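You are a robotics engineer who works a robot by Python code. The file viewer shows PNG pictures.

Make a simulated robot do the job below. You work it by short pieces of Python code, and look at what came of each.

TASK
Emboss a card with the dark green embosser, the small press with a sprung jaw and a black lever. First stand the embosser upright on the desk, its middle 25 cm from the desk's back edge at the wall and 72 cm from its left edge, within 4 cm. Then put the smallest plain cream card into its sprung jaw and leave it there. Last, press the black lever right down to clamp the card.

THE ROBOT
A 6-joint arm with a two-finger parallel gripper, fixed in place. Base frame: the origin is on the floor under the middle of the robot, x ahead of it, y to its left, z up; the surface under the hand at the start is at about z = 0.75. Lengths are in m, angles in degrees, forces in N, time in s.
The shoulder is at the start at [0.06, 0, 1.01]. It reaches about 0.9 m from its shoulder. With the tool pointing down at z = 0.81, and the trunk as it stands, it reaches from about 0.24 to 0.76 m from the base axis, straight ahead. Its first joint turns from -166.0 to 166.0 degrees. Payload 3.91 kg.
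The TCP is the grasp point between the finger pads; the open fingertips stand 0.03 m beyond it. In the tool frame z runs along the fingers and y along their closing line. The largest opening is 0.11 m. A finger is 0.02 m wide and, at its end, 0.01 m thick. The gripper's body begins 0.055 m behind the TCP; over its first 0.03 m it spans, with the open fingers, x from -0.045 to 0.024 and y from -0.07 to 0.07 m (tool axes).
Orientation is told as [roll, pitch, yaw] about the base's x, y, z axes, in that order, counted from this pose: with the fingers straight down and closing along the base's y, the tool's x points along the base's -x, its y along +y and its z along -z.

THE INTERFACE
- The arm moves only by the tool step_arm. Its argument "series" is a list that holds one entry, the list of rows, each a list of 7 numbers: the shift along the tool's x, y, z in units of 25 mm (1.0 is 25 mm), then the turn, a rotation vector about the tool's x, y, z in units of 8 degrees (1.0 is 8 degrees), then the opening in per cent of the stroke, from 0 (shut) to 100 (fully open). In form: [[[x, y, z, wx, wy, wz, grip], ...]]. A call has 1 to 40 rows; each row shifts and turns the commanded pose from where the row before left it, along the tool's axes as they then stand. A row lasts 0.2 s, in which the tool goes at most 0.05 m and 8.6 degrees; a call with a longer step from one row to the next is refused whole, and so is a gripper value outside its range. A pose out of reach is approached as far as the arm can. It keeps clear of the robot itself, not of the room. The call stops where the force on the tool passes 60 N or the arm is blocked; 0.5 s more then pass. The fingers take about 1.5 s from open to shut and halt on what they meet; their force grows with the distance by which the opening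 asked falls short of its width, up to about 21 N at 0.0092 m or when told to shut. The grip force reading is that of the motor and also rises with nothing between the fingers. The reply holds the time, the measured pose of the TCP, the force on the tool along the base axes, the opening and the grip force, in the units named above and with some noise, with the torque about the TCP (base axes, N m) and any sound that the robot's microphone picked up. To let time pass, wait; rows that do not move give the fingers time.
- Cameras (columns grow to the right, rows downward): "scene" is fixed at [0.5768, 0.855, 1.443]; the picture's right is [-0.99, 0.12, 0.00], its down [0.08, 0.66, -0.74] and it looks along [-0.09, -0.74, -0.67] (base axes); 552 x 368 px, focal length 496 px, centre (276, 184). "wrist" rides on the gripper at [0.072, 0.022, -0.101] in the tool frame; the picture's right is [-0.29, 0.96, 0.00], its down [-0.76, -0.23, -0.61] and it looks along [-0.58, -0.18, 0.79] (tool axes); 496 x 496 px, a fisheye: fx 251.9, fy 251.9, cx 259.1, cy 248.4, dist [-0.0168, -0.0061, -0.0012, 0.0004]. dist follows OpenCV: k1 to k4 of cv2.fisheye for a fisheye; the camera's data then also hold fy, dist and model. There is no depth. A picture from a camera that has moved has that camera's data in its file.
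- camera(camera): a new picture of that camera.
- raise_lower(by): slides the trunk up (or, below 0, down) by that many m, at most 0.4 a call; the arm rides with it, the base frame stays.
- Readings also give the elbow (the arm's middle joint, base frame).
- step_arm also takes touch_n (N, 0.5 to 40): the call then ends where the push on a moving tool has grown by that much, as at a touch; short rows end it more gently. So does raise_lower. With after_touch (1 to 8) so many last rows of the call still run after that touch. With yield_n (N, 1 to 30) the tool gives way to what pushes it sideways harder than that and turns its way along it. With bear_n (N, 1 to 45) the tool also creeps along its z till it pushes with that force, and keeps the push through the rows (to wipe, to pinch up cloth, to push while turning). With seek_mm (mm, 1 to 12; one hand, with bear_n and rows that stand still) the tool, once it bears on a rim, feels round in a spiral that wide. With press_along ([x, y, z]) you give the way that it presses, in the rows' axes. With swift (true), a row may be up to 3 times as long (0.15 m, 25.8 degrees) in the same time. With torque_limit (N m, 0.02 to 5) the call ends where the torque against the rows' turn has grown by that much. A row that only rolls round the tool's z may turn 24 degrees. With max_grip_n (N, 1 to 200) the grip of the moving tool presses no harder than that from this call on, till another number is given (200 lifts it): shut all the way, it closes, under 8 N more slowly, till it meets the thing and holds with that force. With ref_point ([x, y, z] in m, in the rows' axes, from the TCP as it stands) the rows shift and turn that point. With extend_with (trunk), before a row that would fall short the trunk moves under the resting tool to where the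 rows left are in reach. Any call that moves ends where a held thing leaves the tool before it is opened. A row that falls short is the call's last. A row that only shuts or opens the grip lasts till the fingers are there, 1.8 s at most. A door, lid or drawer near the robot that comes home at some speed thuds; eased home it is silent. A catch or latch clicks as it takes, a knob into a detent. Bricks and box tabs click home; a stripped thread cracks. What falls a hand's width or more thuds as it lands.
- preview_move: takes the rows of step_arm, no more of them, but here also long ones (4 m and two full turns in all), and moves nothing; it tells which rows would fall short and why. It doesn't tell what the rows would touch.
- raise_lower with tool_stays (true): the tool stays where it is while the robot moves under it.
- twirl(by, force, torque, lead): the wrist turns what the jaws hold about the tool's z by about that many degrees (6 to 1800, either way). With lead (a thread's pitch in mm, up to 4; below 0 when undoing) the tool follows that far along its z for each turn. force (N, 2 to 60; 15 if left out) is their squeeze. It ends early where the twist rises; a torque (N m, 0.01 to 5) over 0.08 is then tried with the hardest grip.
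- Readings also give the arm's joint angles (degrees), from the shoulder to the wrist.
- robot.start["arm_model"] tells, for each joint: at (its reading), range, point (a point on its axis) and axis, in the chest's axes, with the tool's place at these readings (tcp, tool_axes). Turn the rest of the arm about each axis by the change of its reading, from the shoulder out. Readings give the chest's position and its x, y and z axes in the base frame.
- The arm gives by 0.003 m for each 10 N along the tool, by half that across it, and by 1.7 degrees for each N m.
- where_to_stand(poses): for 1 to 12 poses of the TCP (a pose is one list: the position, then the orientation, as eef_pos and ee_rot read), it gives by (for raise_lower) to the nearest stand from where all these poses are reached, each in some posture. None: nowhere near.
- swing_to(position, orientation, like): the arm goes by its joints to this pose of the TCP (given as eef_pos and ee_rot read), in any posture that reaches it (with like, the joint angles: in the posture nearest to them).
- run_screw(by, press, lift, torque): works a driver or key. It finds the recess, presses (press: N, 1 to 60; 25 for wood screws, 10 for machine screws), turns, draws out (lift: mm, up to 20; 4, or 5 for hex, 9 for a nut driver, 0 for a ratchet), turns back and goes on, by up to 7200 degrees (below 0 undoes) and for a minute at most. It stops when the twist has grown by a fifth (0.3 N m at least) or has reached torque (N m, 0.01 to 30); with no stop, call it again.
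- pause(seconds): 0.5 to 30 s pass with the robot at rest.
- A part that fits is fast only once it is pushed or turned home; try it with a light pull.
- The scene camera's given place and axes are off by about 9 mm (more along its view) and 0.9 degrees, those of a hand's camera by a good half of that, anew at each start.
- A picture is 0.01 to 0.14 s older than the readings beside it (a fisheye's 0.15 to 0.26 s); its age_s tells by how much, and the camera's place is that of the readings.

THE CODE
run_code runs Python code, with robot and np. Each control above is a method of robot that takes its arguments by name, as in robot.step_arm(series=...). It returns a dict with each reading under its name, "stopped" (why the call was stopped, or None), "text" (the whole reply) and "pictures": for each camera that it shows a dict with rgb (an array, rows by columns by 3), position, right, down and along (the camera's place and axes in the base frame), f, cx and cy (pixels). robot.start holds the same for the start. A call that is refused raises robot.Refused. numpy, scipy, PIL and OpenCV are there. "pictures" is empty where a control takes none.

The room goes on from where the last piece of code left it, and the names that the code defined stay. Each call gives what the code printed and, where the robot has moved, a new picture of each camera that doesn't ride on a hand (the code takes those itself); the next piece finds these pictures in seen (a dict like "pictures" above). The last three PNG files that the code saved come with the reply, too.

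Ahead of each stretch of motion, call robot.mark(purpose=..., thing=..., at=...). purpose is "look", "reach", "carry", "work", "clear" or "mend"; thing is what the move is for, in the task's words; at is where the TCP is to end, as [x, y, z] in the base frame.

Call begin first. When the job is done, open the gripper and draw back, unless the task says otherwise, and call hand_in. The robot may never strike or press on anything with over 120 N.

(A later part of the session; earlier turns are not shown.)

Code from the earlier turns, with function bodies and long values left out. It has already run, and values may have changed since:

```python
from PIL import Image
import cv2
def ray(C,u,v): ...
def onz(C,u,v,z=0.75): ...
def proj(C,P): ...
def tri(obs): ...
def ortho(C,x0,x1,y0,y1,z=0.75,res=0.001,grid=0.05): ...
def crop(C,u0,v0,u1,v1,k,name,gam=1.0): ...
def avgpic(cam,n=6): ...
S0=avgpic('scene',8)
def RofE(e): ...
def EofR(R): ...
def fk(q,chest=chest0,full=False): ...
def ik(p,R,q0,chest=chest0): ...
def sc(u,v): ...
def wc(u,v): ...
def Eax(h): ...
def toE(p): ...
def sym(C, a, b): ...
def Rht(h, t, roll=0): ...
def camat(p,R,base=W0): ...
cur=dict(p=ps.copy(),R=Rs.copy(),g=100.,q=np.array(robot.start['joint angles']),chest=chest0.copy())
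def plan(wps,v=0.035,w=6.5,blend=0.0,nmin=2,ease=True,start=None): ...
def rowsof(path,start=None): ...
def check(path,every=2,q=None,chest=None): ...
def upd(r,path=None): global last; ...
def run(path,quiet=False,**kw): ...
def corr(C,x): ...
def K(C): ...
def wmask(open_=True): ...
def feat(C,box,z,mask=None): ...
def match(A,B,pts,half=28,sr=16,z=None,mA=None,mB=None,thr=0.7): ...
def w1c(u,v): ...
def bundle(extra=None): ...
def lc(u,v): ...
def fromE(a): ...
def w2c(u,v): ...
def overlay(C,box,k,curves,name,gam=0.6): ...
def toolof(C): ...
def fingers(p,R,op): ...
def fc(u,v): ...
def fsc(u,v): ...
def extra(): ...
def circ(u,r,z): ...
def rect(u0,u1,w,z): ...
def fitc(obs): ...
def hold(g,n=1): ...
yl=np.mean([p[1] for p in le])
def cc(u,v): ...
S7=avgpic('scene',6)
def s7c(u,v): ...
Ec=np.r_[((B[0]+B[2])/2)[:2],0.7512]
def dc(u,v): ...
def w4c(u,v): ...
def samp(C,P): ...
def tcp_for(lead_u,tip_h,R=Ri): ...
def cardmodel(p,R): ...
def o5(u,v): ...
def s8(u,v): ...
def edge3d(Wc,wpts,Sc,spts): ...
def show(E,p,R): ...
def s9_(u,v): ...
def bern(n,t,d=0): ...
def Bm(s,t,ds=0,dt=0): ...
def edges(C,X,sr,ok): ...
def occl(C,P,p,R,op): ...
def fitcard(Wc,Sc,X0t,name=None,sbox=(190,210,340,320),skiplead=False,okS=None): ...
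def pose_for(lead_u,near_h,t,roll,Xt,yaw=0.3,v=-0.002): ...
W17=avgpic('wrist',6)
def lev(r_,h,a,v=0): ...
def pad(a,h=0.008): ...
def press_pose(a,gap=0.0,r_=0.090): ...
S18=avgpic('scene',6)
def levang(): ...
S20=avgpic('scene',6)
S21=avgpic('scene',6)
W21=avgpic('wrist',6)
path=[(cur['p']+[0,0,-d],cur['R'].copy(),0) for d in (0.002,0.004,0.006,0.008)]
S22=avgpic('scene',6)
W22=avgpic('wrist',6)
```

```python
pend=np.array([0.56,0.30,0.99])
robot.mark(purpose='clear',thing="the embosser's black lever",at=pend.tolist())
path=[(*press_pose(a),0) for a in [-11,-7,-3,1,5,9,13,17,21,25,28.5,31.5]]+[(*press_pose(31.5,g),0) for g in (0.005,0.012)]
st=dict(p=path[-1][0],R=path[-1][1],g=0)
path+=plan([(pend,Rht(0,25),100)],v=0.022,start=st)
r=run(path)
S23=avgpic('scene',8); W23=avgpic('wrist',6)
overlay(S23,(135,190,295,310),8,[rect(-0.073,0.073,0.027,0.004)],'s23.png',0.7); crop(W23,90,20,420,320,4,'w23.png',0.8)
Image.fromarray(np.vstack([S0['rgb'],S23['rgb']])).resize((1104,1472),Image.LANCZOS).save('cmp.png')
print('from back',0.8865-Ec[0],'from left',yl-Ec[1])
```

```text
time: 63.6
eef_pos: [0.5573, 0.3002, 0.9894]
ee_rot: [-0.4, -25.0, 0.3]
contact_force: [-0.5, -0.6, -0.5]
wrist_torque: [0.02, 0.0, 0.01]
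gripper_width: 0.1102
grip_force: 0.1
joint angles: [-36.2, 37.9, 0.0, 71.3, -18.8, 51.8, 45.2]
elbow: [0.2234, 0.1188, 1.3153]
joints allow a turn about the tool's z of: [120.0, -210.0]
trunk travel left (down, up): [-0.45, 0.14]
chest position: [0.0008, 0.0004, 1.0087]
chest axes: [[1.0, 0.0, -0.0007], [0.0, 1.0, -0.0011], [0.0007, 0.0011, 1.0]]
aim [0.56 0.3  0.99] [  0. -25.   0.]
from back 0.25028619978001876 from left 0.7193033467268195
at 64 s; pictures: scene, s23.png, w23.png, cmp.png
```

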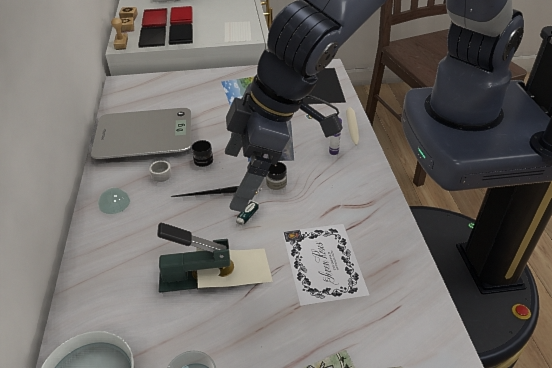

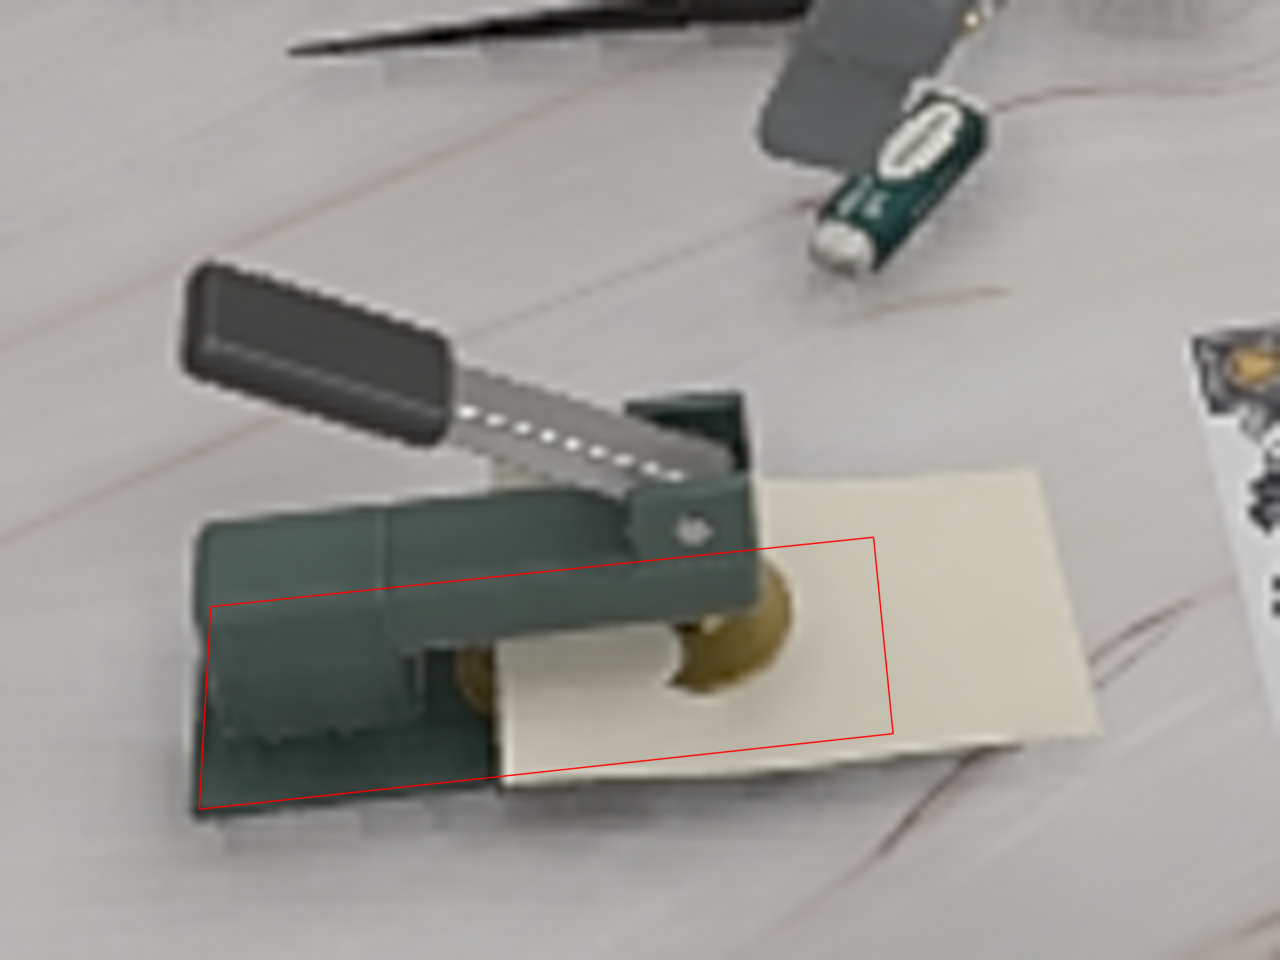

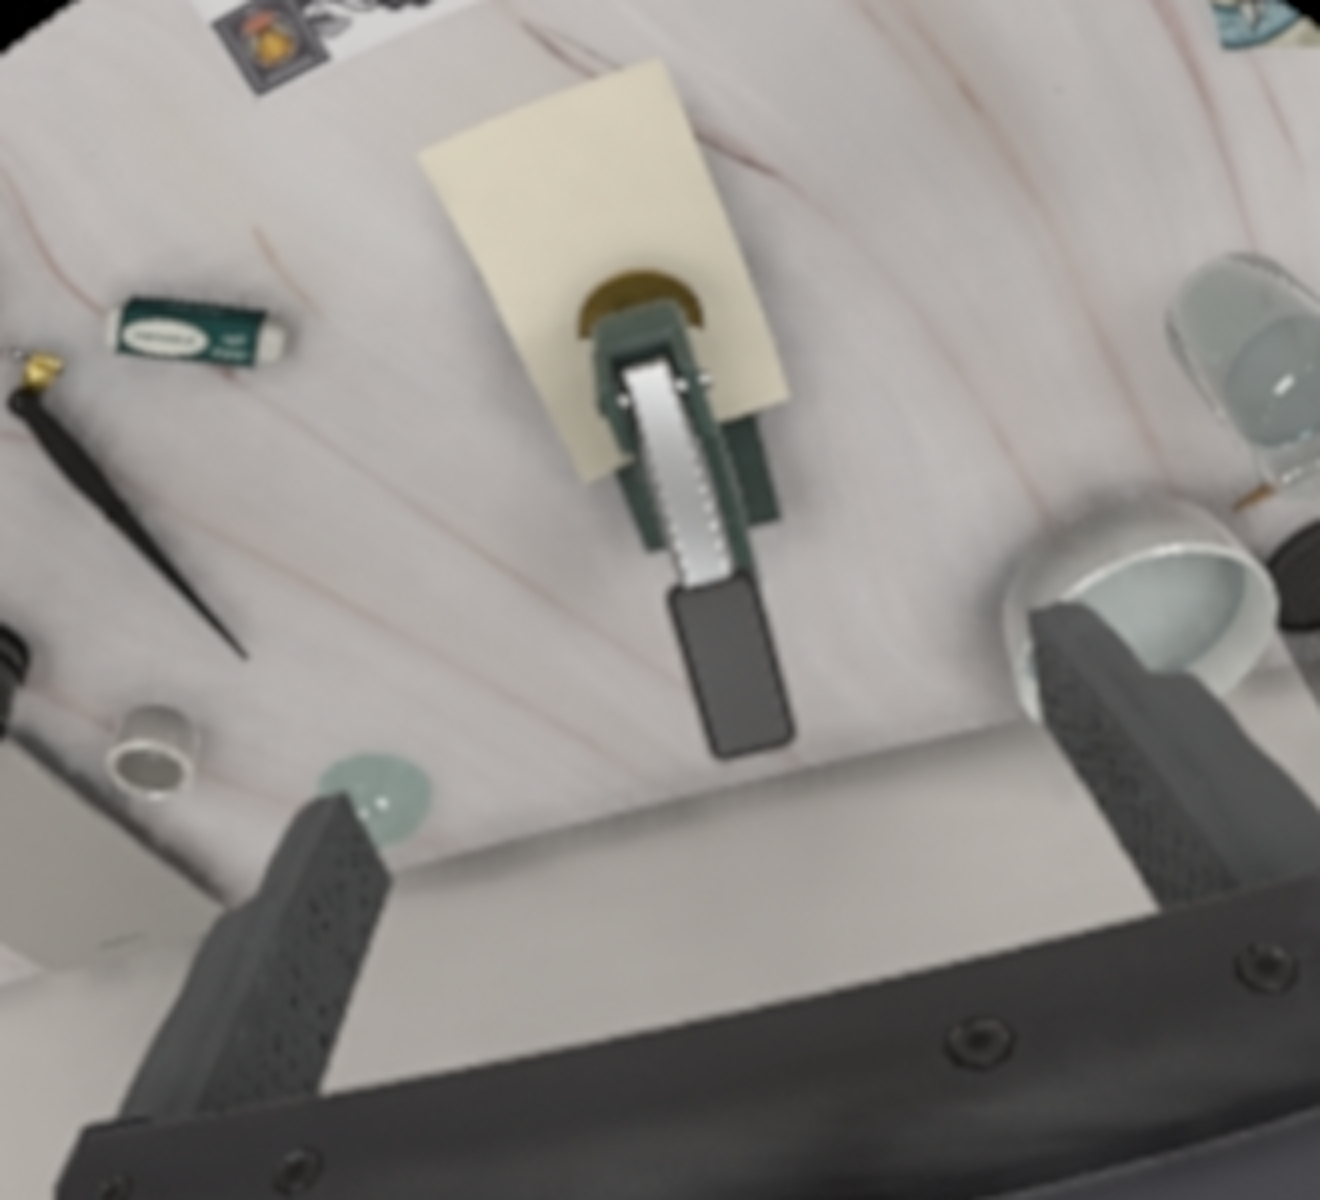

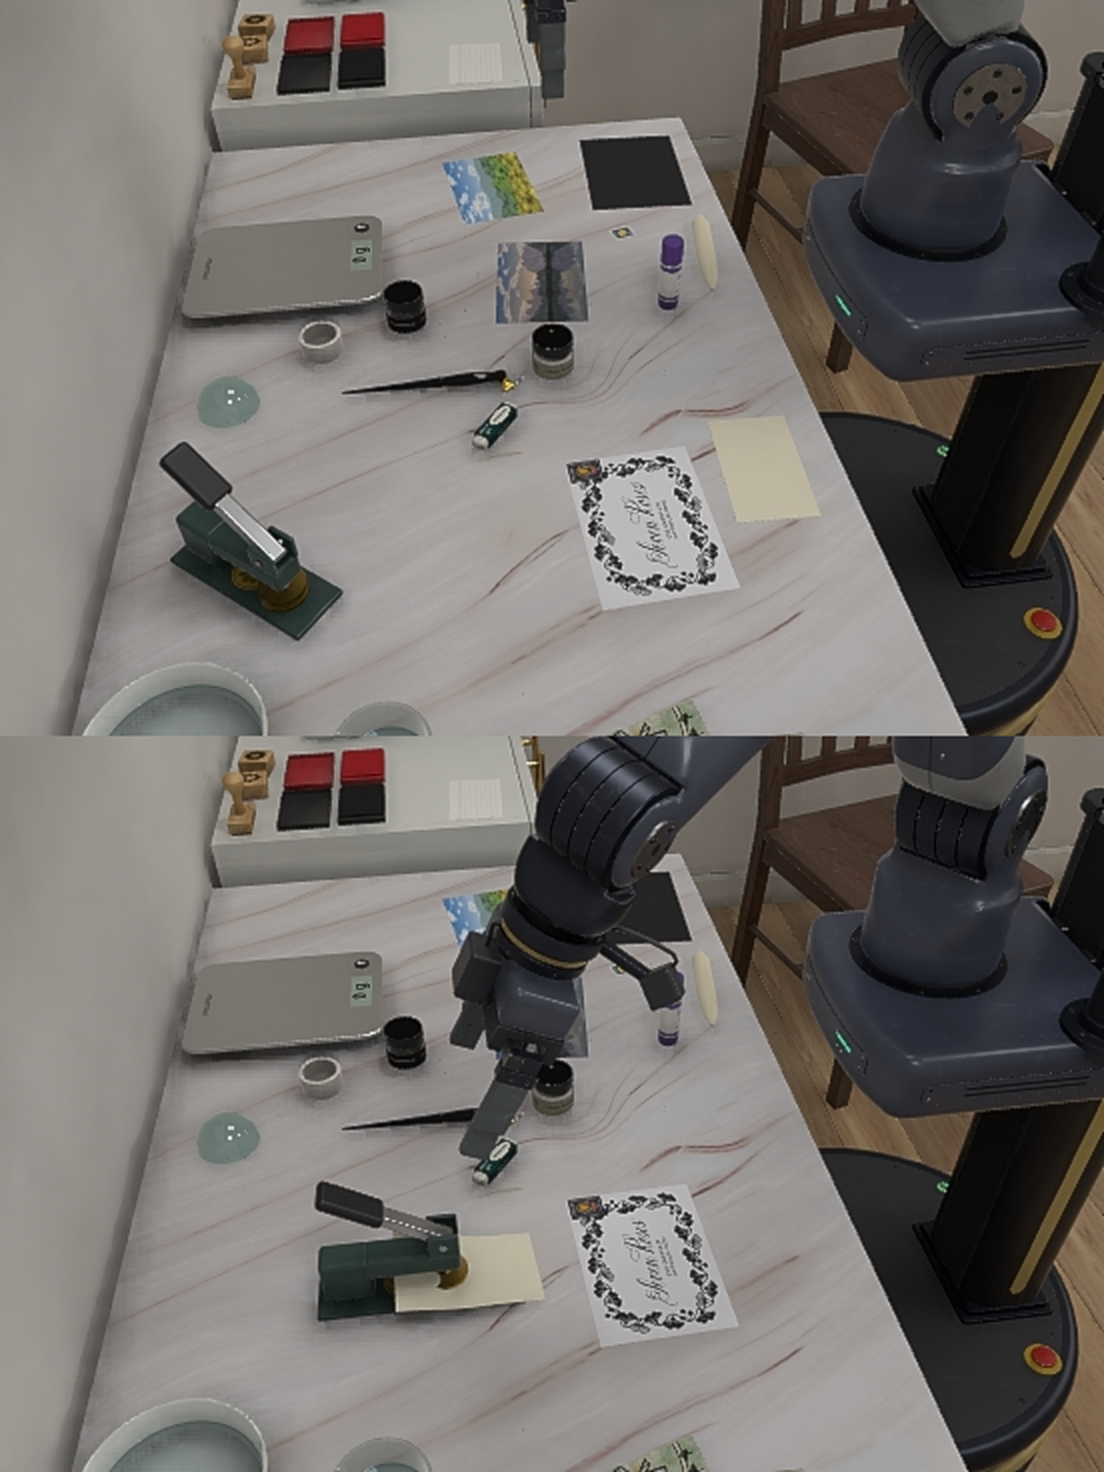

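```python
r=robot.pause(seconds=2.0); print(r['text'])
S24=avgpic('scene',12); W24=avgpic('wrist',12)
def enh(C,box,k,lo,hi):
    u0,v0,u1,v1=box
    im=cv2.resize(C['rgb'][v0:v1,u0:u1].astype(np.float32),None,fx=k,fy=k,interpolation=cv2.INTER_CUBIC)
    return np.clip((im-lo)/(hi-lo)*255,0,255).astype(np.uint8)
Image.fromarray(np.vstack([enh(C,(180,238,280,296),9,20,200) for C in (S18,S23,S24)])).save('a.png')
Image.fromarray(np.hstack([enh(C,(185,25,300,160),7,20,215) for C in (W23,W24)])).save('b.png')
print(np.abs(S24['rgb'][238:296,180:280].astype(int)-S23['rgb'][238:296,180:280]).max())
```

```text
time: 65.6
eef_pos: [0.5583, 0.2999, 0.9899]
ee_rot: [-0.4, -25.0, 0.3]
contact_force: [0.6, 0.1, -0.5]
mean force: [0.14, 0.09, 0.02]
wrist_torque: [-0.02, 0.01, 0.01]
gripper_width: 0.1102
grip_force: 0.3
joint angles: [-36.2, 38.0, 0.0, 71.1, -18.8, 51.9, 45.2]
elbow: [0.2236, 0.1186, 1.3149]
trunk travel left (down, up): [-0.45, 0.14]
chest position: [0.0008, 0.0005, 1.0087]
chest axes: [[1.0, 0.0, -0.0007], [0.0, 1.0, -0.0012], [0.0007, 0.0012, 1.0]]
3
at 66 s; pictures: scene, a.png, b.png
```

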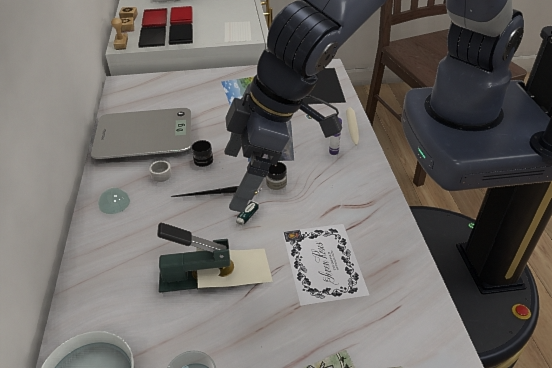

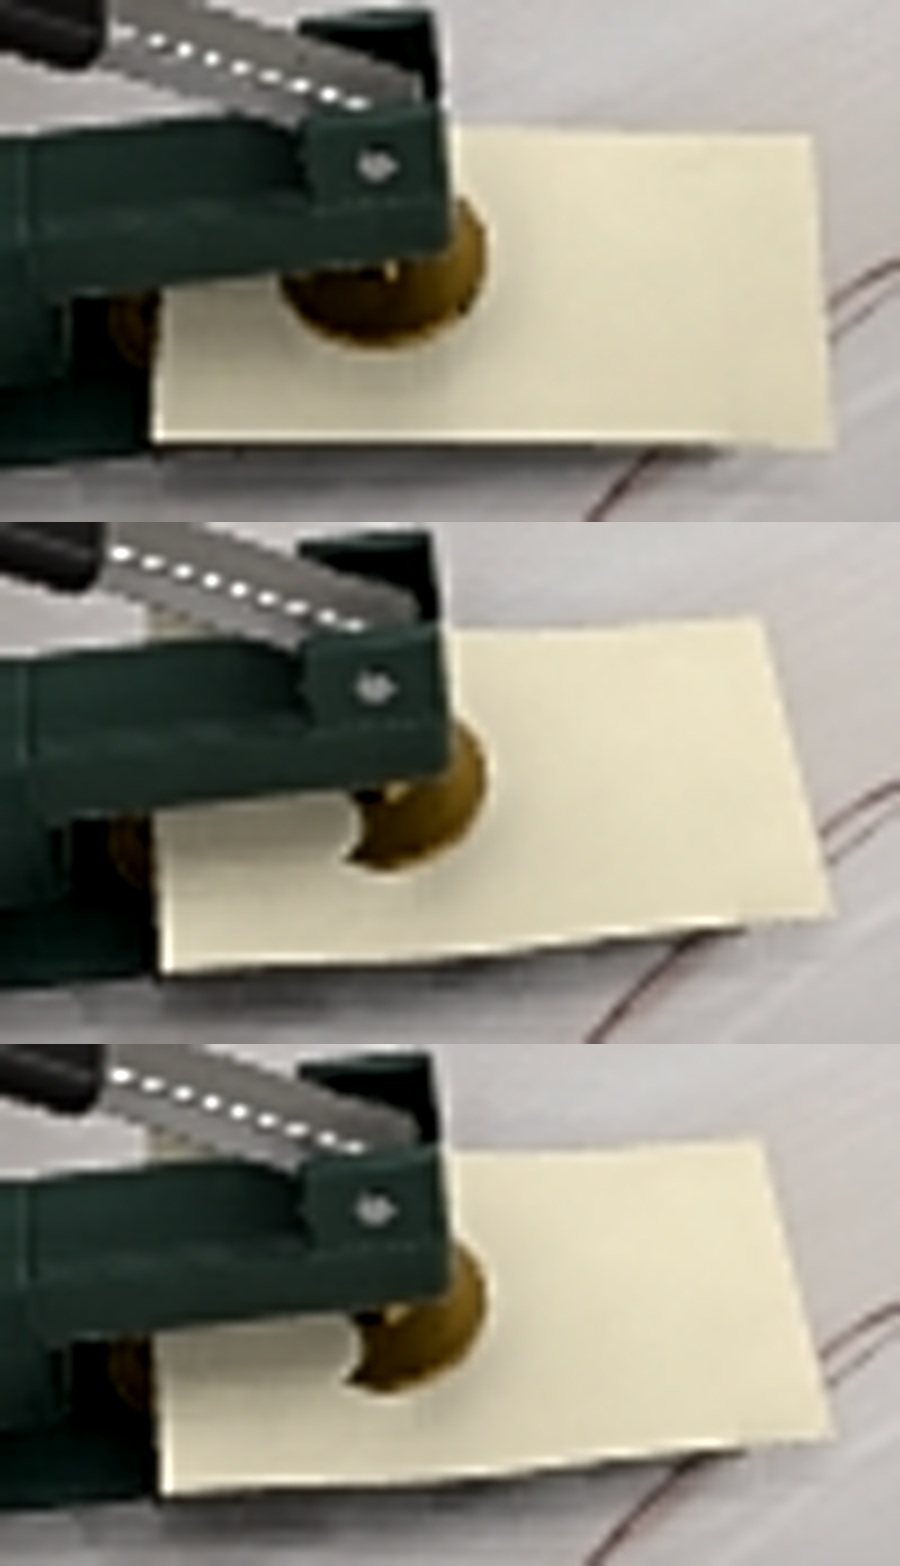

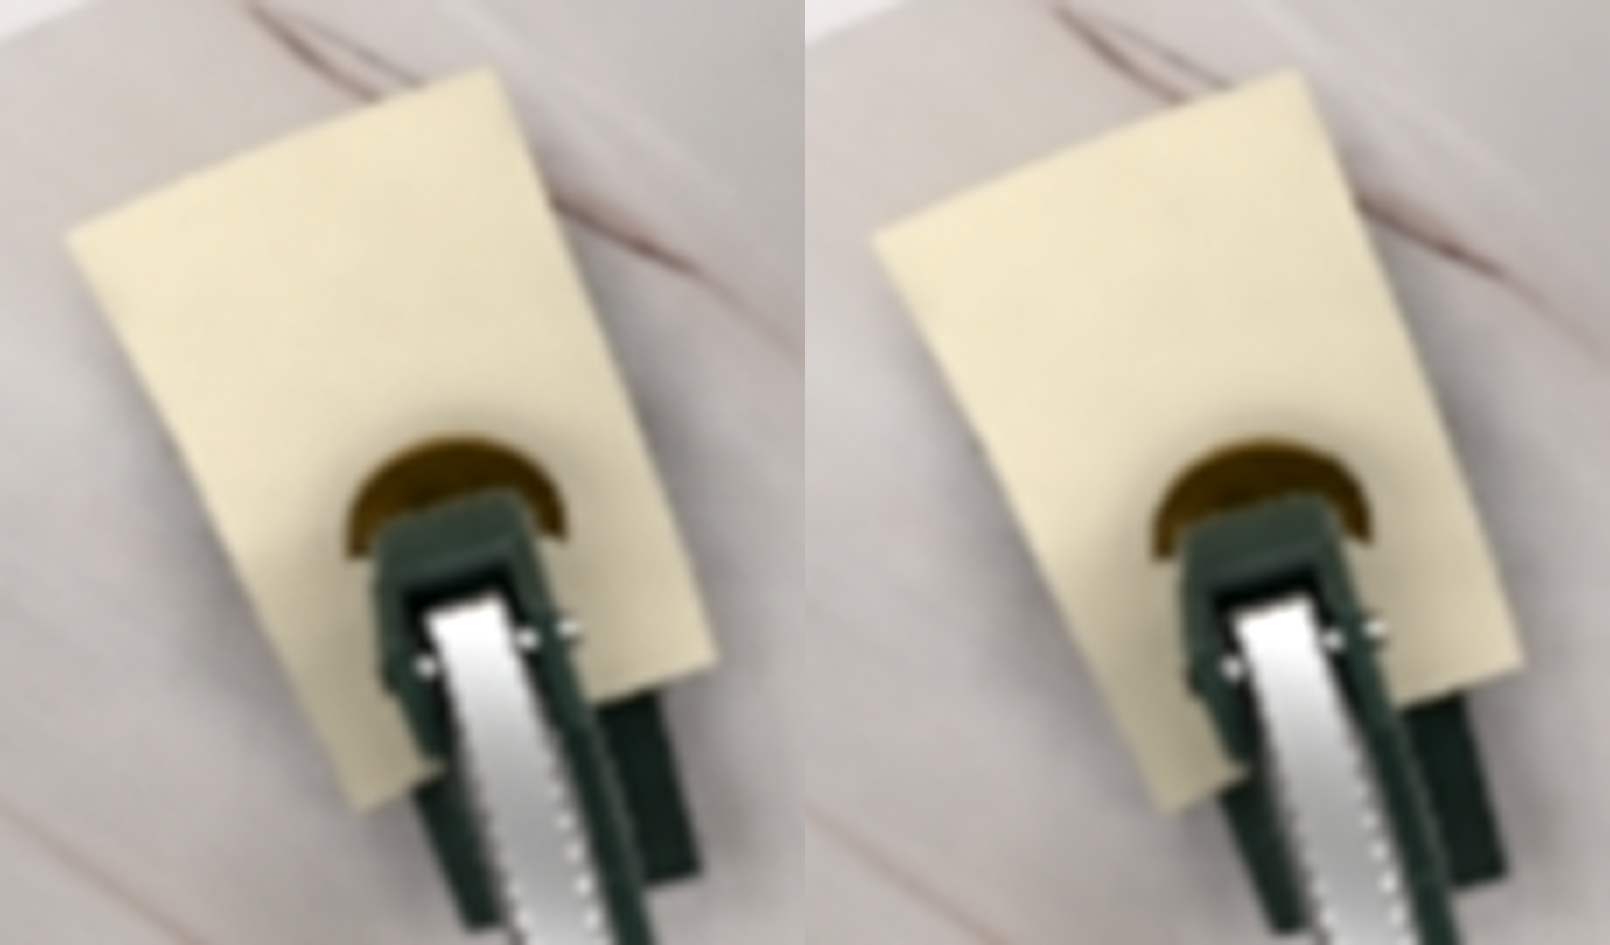

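```python
def ac(u,v): return (180+(u+.5)/9-.5,238+(v-1044+.5)/9-.5)
def bc(u,v): return (185+(u-805+.5)/7-.5,25+(v+.5)/7-.5)
for n,a,b in [('trail far',(762,1140),(868,237)),('trail near',(836,1438),(1298,66)),('lead near',(161,1498),(1527,664)),('lead far',(143,1125),(1165,817))]:
    p,e=tri([(K(S24),*ac(*a)),(K(W24),*bc(*b))]); print(n,np.round(toE(p)*1000,1),np.round(e,4))
ne=edge3d(W24,[bc(*a) for a in [(1330,135),(1360,205),(1400,305),(1440,410),(1480,530)]],S24,[ac(*a) for a in [(161,1498),(420,1487),(560,1466),(700,1448),(836,1438)]])
for e in ne: print(np.round(toE(e[:3])*1000,1))
print('column front',toE(onz(K(S7),*s7c(425,722),0.7552)))
def a18(u,v): return (180+(u+.5)/9-.5,238+(v+.5)/9-.5)
def w17c(u,v): return (110+(u+.5)/4-.5,60+(v+.5)/4-.5)
for n,a,b in [('trail far',(810,135),(352,204)),('trail near',(836,448),(718,118)),('lead near',(152,443),(798,618))]:
    p,e=tri([(K(S18),*a18(*a)),(K(W17),*w17c(*b))]); print('before press',n,np.round(toE(p)*1000,1),np.round(e,4))
```

```text
trail far [-111.4  -45.     0.2] [0.0003 0.0003]
trail near [-117.8   30.9    0.8] [0.0002 0.0002]
lead near [ 7.7 41.1 18.6] [0.0002 0.0002]
lead far [  8.2 -32.5  37.4] [0.0005 0.0005]
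[-104.2   32.4    3.7]
[-90.4  33.7   6.2]
[-69.8  35.5   7.9]
[-47.2  37.3   9.1]
[-21.6  38.8  12.5]
column front [0.0275 0.0105 0.004 ]
before press trail far [-120.1  -34.3   -0.8] [0.0002 0.0002]
before press trail near [-116.    42.2   -0.4] [0.0003 0.0003]
before press lead near [10.3 35.2 15.4] [0.0006 0.0006]
at 66 s; pictures: none, as the robot has not moved
```

```python
Rm=Rht(4.4,0); pm=fromE([-0.093,-0.005,0])+[0.001,-0.0005,0]; pm[2]=0.7835
robot.mark(purpose='mend',thing='the smallest plain cream card',at=pm.tolist())
path=plan([(pm+[0,0,0.09],Rm,82),(pm+[0,0,0.008],Rm,81)],v=0.025,w=6,blend=0.5)
r=run(path)
W25=avgpic('wrist',8); S25=avgpic('scene',6); p25,R25=toolof(W25); print(p25,EofR(R25))
overlay(W25,(130,90,400,320),4,fingers(p25-[0,0,p25[2]-0.7854],R25,r['gripper_width']),'w25.png',0.8); crop(S25,175,230,295,310,10,'s25.png',0.8)
```

```text
time: 67.8
eef_pos: [0.5428, 0.2968, 0.7915]
ee_rot: [-0.3, 0.0, 4.3]
contact_force: [0.5, 0.5, 0.0]
wrist_torque: [0.0, 0.0, -0.01]
gripper_width: 0.0894
grip_force: 0.1
joint angles: [-31.6, 61.2, 0.0, 63.1, -0.2, 55.7, 27.5]
elbow: [0.3163, 0.1596, 1.2116]
joints allow a turn about the tool's z of: [140.0, -200.0]
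trunk travel left (down, up): [-0.45, 0.14]
chest position: [0.0011, 0.0006, 1.0087]
chest axes: [[1.0, 0.0, -0.001], [0.0, 1.0, -0.0013], [0.001, 0.0013, 1.0]]
aim [0.5442 0.2966 0.7915] [0.  0.  4.4]
[0.542  0.2968 0.7907] [-0.2959  0.0677  4.3555]
at 68 s; pictures: scene, w25.png, s25.png
```

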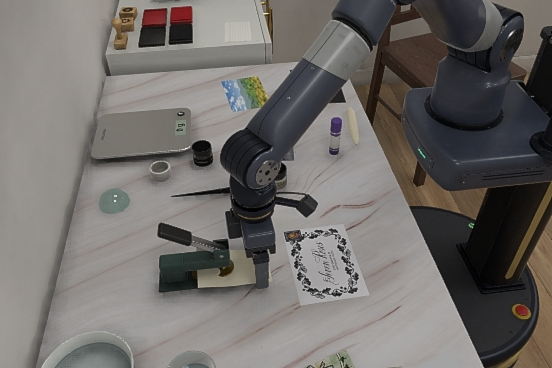

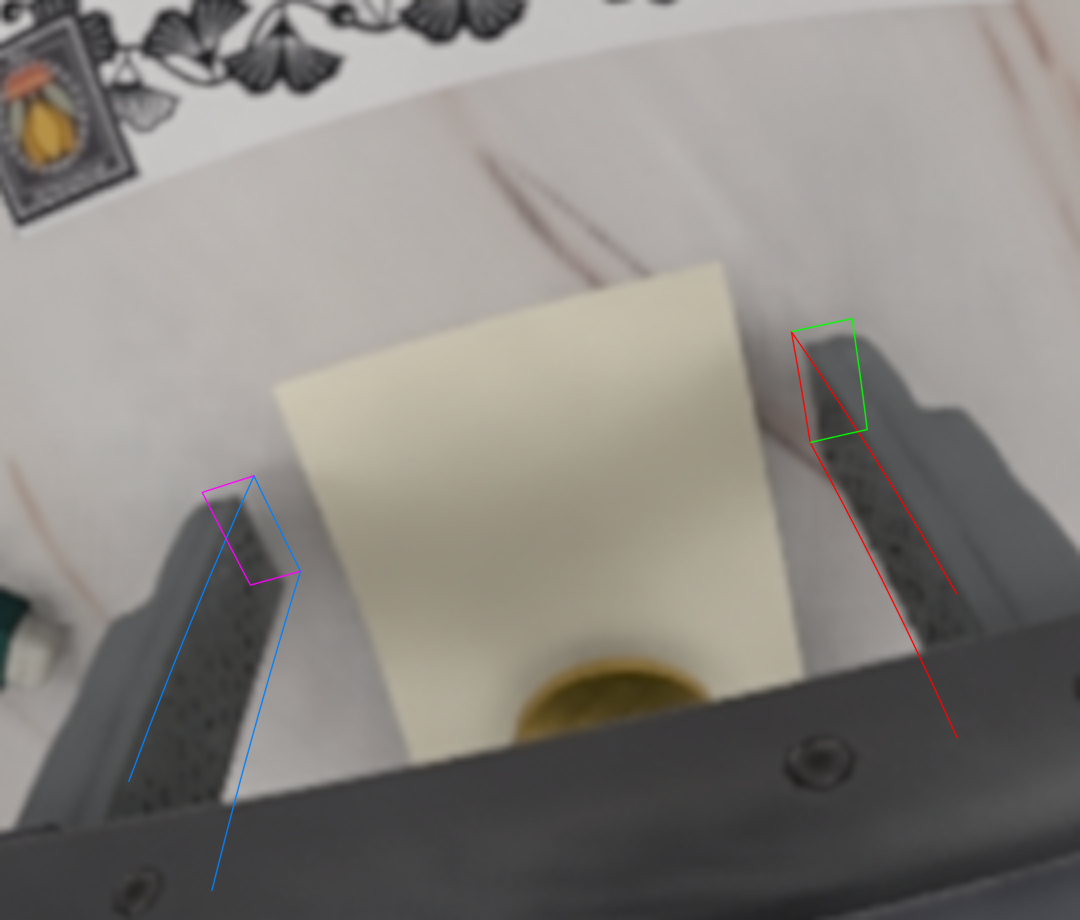

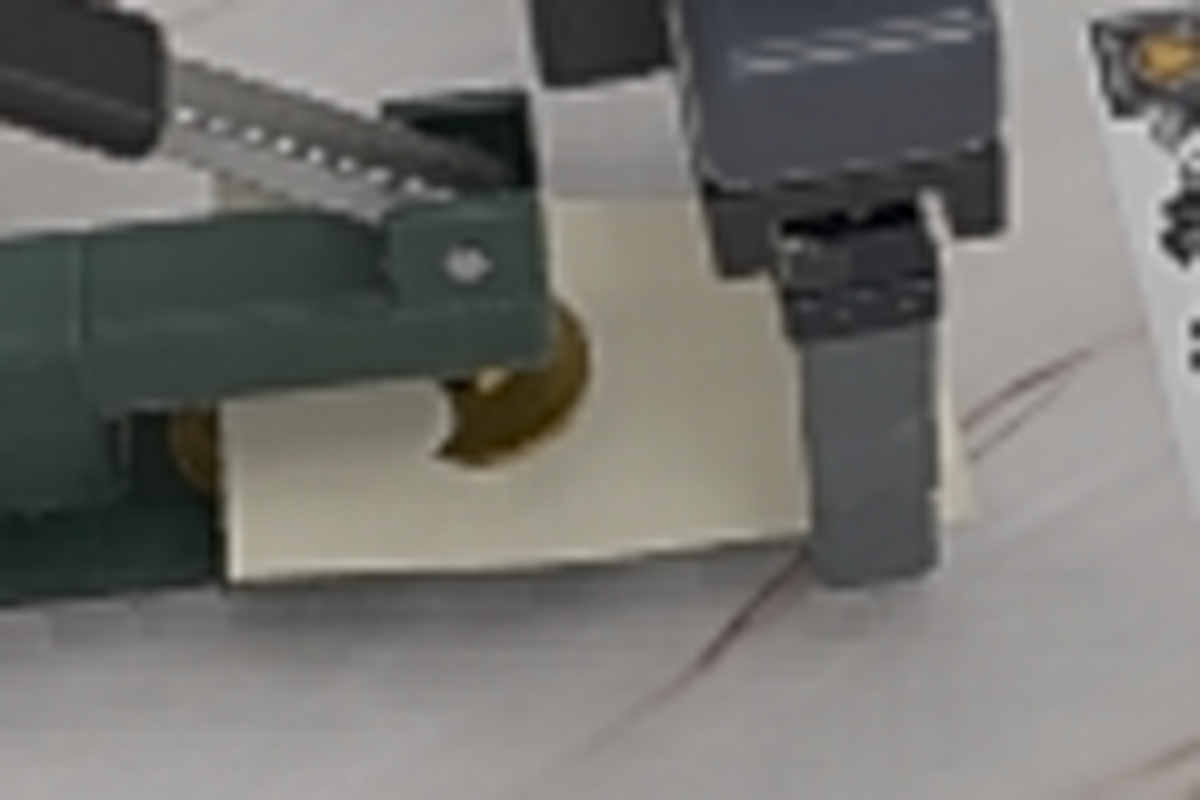

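```python
Rm=RofE([0.3,0,4.4]); pm[2]=0.7828
path=[(pm+[0,0,dz],Rm,81) for dz in (0.005,0.002,0.0005,0)]+[(pm,Rm,73)]*2+[(pm,Rm,68)]*3
r=run(path,max_grip_n=6)
W26=avgpic('wrist',8); S26=avgpic('scene',6); p26,R26=toolof(W26); print(p26,EofR(R26))
crop(W26,130,90,400,320,4,'w26.png',0.8); crop(S26,175,230,295,310,10,'s26.png',0.8)
```

```text
time: 70.0
eef_pos: [0.5436, 0.2959, 0.7818]
ee_rot: [0.0, 0.2, 4.3]
contact_force: [-0.8, 0.0, -0.3]
mean force: [-0.11, -0.08, -0.05]
wrist_torque: [-0.02, 0.02, 0.01]
gripper_width: 0.0748
grip_force: 0.7
joint angles: [-31.4, 62.2, 0.0, 62.9, 0.1, 55.1, 27.0]
elbow: [0.3224, 0.1619, 1.2065]
joints allow a turn about the tool's z of: [140.0, -200.0]
trunk travel left (down, up): [-0.45, 0.14]
chest position: [0.0011, 0.0005, 1.0087]
chest axes: [[1.0, 0.0, -0.001], [0.0, 1.0, -0.0012], [0.001, 0.0012, 1.0]]
aim [0.5442 0.2966 0.7828] [0.3 0.  4.4]
[0.5428 0.2964 0.782 ] [-0.0988  0.205   4.4265]
at 70 s; pictures: scene, w26.png, s26.png
```

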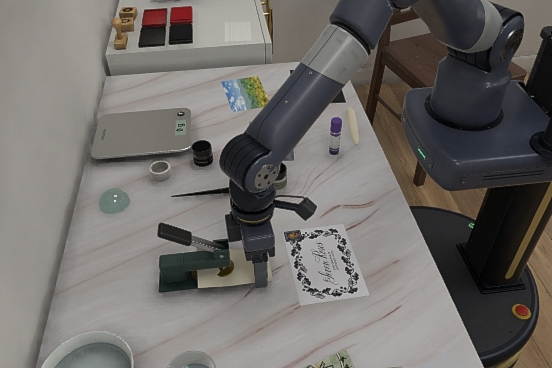

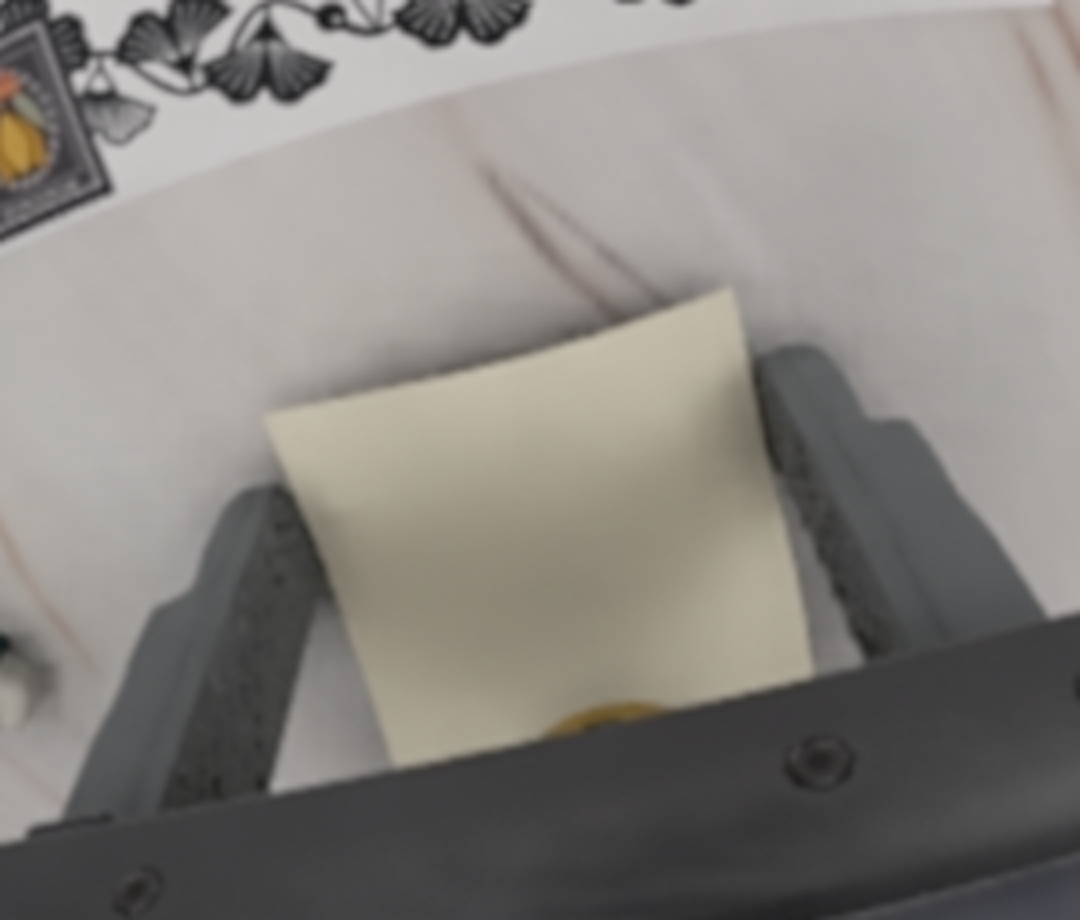

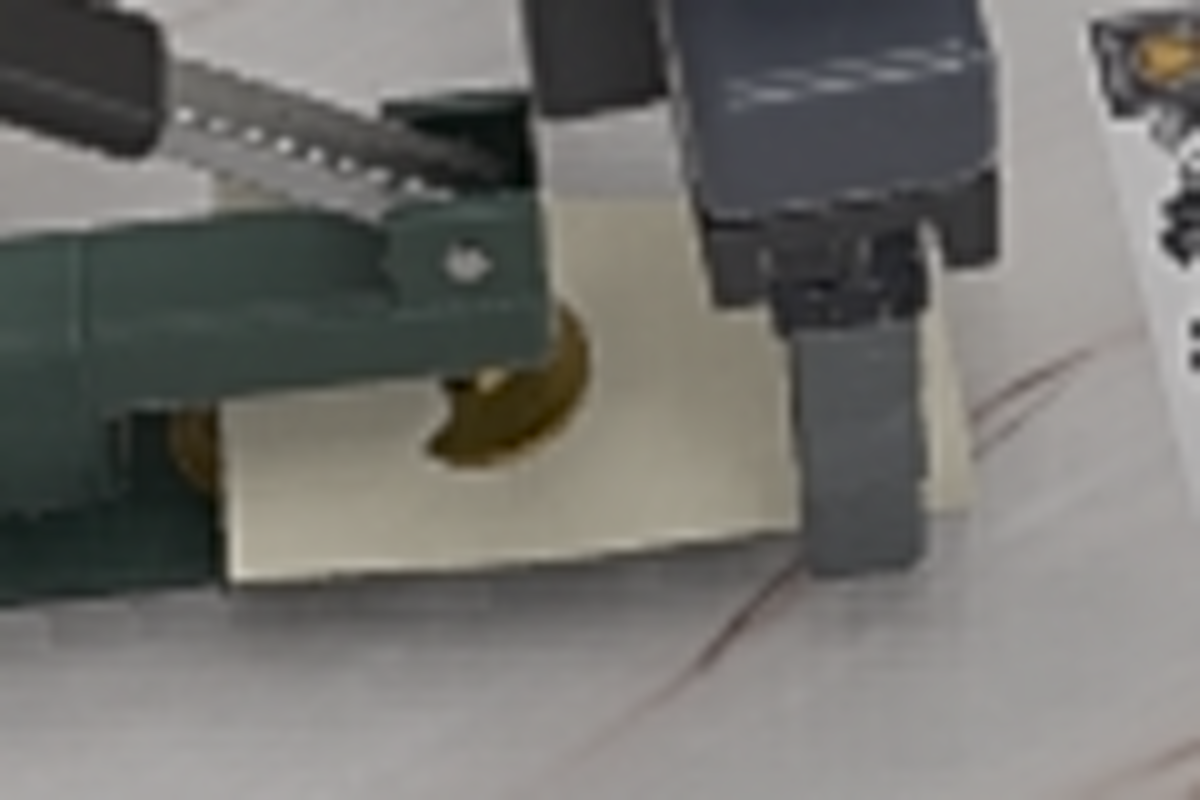

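```python
pt=cur['p']+[0.014,0.0035,0.0006]
robot.mark(purpose='mend',thing='the smallest plain cream card',at=pt.tolist())
path=plan([(pt,RofE([0.3,0,0.8]),68)],v=0.0025,w=1.0)
r=run(path)
W27=avgpic('wrist',8); S27=avgpic('scene',8); p27,R27=toolof(W27); print(p27,EofR(R27))
crop(W27,130,90,400,320,4,'w27.png',0.8); crop(S27,175,230,295,310,10,'s27.png',0.8)
```

```text
time: 71.9
eef_pos: [0.5578, 0.2996, 0.7829]
ee_rot: [0.3, 0.2, 0.9]
contact_force: [-0.9, -1.6, 0.1]
wrist_torque: [-0.05, 0.06, -0.02]
gripper_width: 0.0747
grip_force: 0.5
joint angles: [-30.9, 63.8, 0.0, 59.0, 0.5, 57.1, 29.8]
elbow: [0.3286, 0.1614, 1.1996]
joints allow a turn about the tool's z of: [140.0, -200.0]
trunk travel left (down, up): [-0.45, 0.14]
chest position: [0.0011, 0.0004, 1.0087]
chest axes: [[1.0, 0.0, -0.001], [0.0, 1.0, -0.0011], [0.001, 0.0011, 1.0]]
aim [0.5582 0.3001 0.7834] [0.3 0.  0.8]
[0.5579 0.2996 0.784 ] [0.2959 0.2762 0.8057]
at 72 s; pictures: scene, w27.png, s27.png
```

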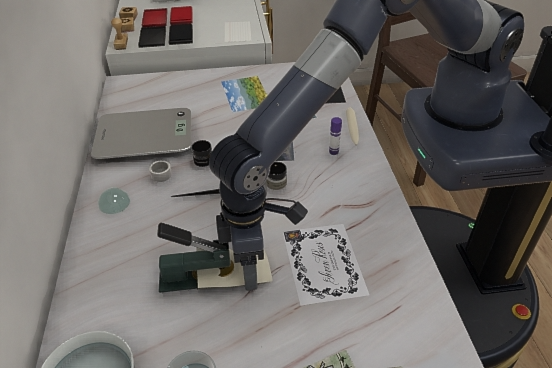

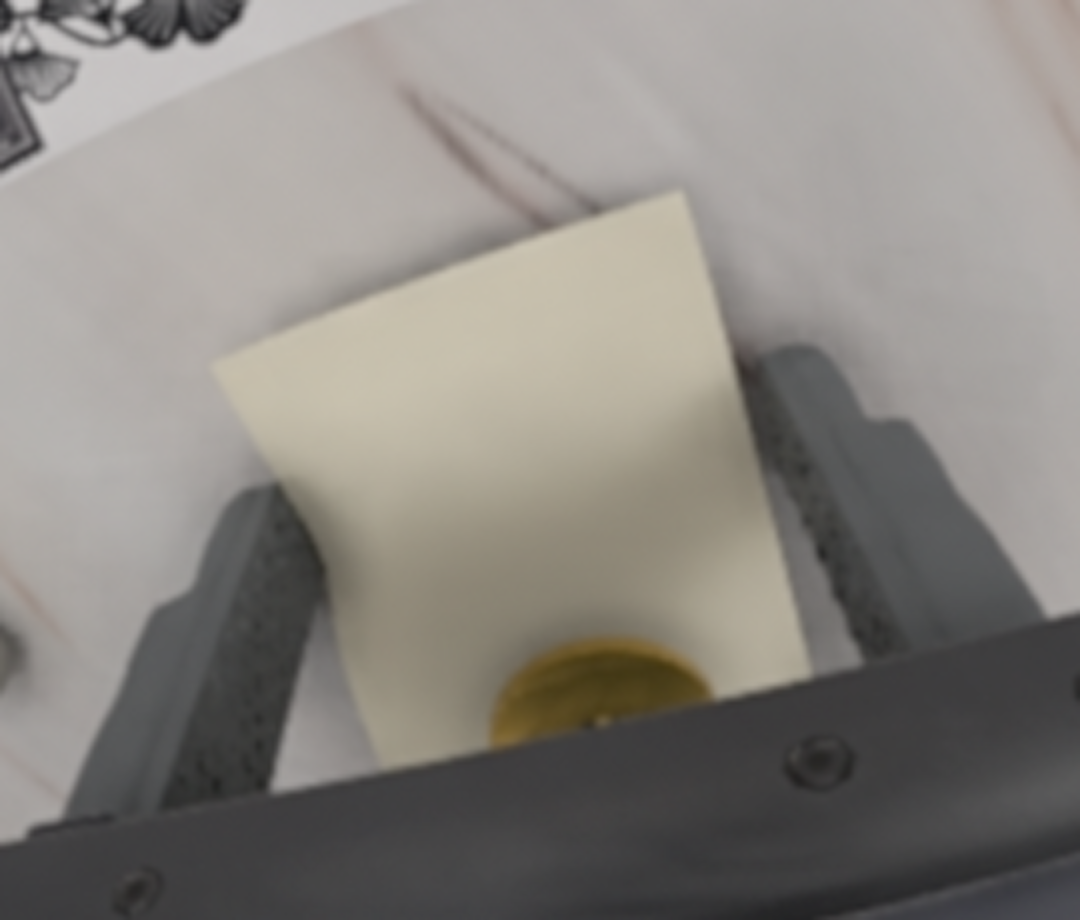

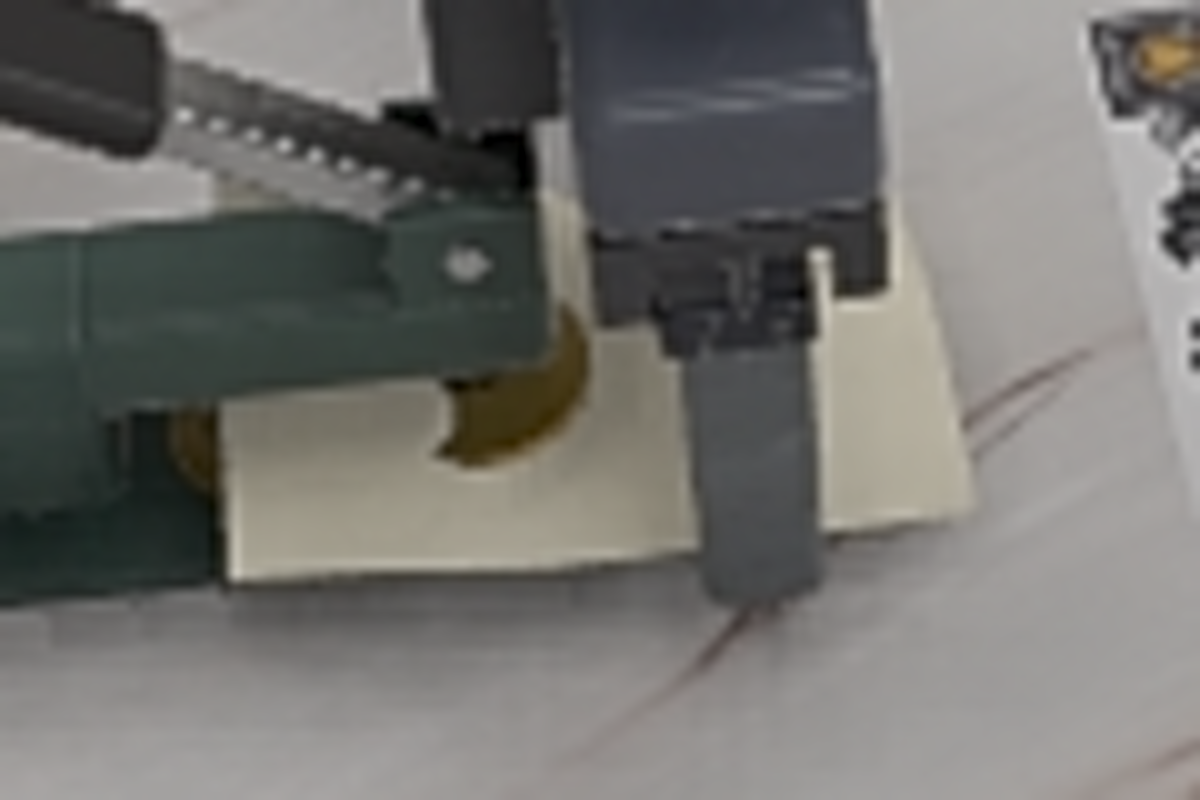

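```python
r=robot.pause(seconds=1.0); print(r['text'])
```

```text
time: 72.9
eef_pos: [0.5577, 0.2998, 0.7828]
ee_rot: [0.3, 0.2, 0.9]
contact_force: [-1.5, -1.3, 0.0]
mean force: [-0.4, -0.66, -0.09]
wrist_torque: [-0.04, 0.01, -0.04]
gripper_width: 0.0748
grip_force: 0.5
joint angles: [-30.9, 63.9, 0.0, 59.0, 0.4, 57.1, 29.8]
elbow: [0.3286, 0.1614, 1.1996]
trunk travel left (down, up): [-0.45, 0.14]
chest position: [0.0011, 0.0005, 1.0087]
chest axes: [[1.0, 0.0, -0.001], [0.0, 1.0, -0.0012], [0.001, 0.0012, 1.0]]
at 73 s; pictures: scene
```

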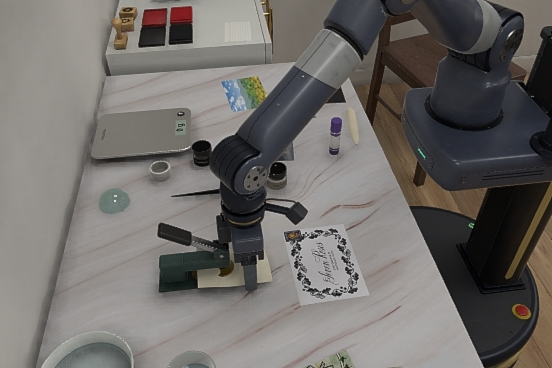

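```python
Rt=RofE([0.0,0,-0.4]); p0=cur['p'].copy(); pt0=np.array([0.5592,0.3018,0.7975])
robot.mark(purpose='mend',thing='the smallest plain cream card',at=[0.573,0.3018,0.787])
path=[(p0,cur['R'],78),(p0+[0,0,0.004],cur['R'],78),(p0+[0.0005,0.001,0.010],Rt,78),(pt0,Rt,78),(pt0,Rt,32.5)]
r=run(path,quiet=True,max_grip_n=200); print(r['eef_pos'],r['gripper_width'],r['contact_force'])
path=[(pt0-[0,0,d],Rt,32.5) for d in (0.003,0.006,0.008,0.009,0.010,0.011)]+[(pt0-[0,0,0.011],Rt,32.5)]*3
r=run(path)
W28=avgpic('wrist',8); S28=avgpic('scene',8); p28,R28=toolof(W28); print(p28,EofR(R28))
crop(W28,130,90,400,320,4,'w28.png',0.8); crop(S28,175,230,295,310,10,'s28.png',0.8)
```

```text
[0.5589, 0.3011, 0.7975] 0.0358 [0.4, -0.2, 0.3]
time: 77.1
eef_pos: [0.557, 0.3019, 0.7862]
ee_rot: [-0.1, 0.0, -0.3]
contact_force: [1.1, -1.7, 2.2]
mean force: [0.3, -1.84, 2.37]
wrist_torque: [-0.07, -0.05, -0.03]
gripper_width: 0.0358
grip_force: 0.1
joint angles: [-31.2, 63.7, 0.0, 58.5, -0.1, 57.8, 31.5]
elbow: [0.3301, 0.1635, 1.1963]
joints allow a turn about the tool's z of: [140.0, -200.0]
trunk travel left (down, up): [-0.45, 0.14]
chest position: [0.001, 0.0003, 1.0088]
chest axes: [[1.0, -0.0001, -0.0009], [0.0001, 1.0, -0.001], [0.0009, 0.001, 1.0]]
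aim [0.5592 0.3018 0.7865] [ 0.   0.  -0.4]
[0.558  0.3027 0.7872] [-0.0748  0.0007 -0.107 ]
at 77 s; pictures: scene, w28.png, s28.png
```

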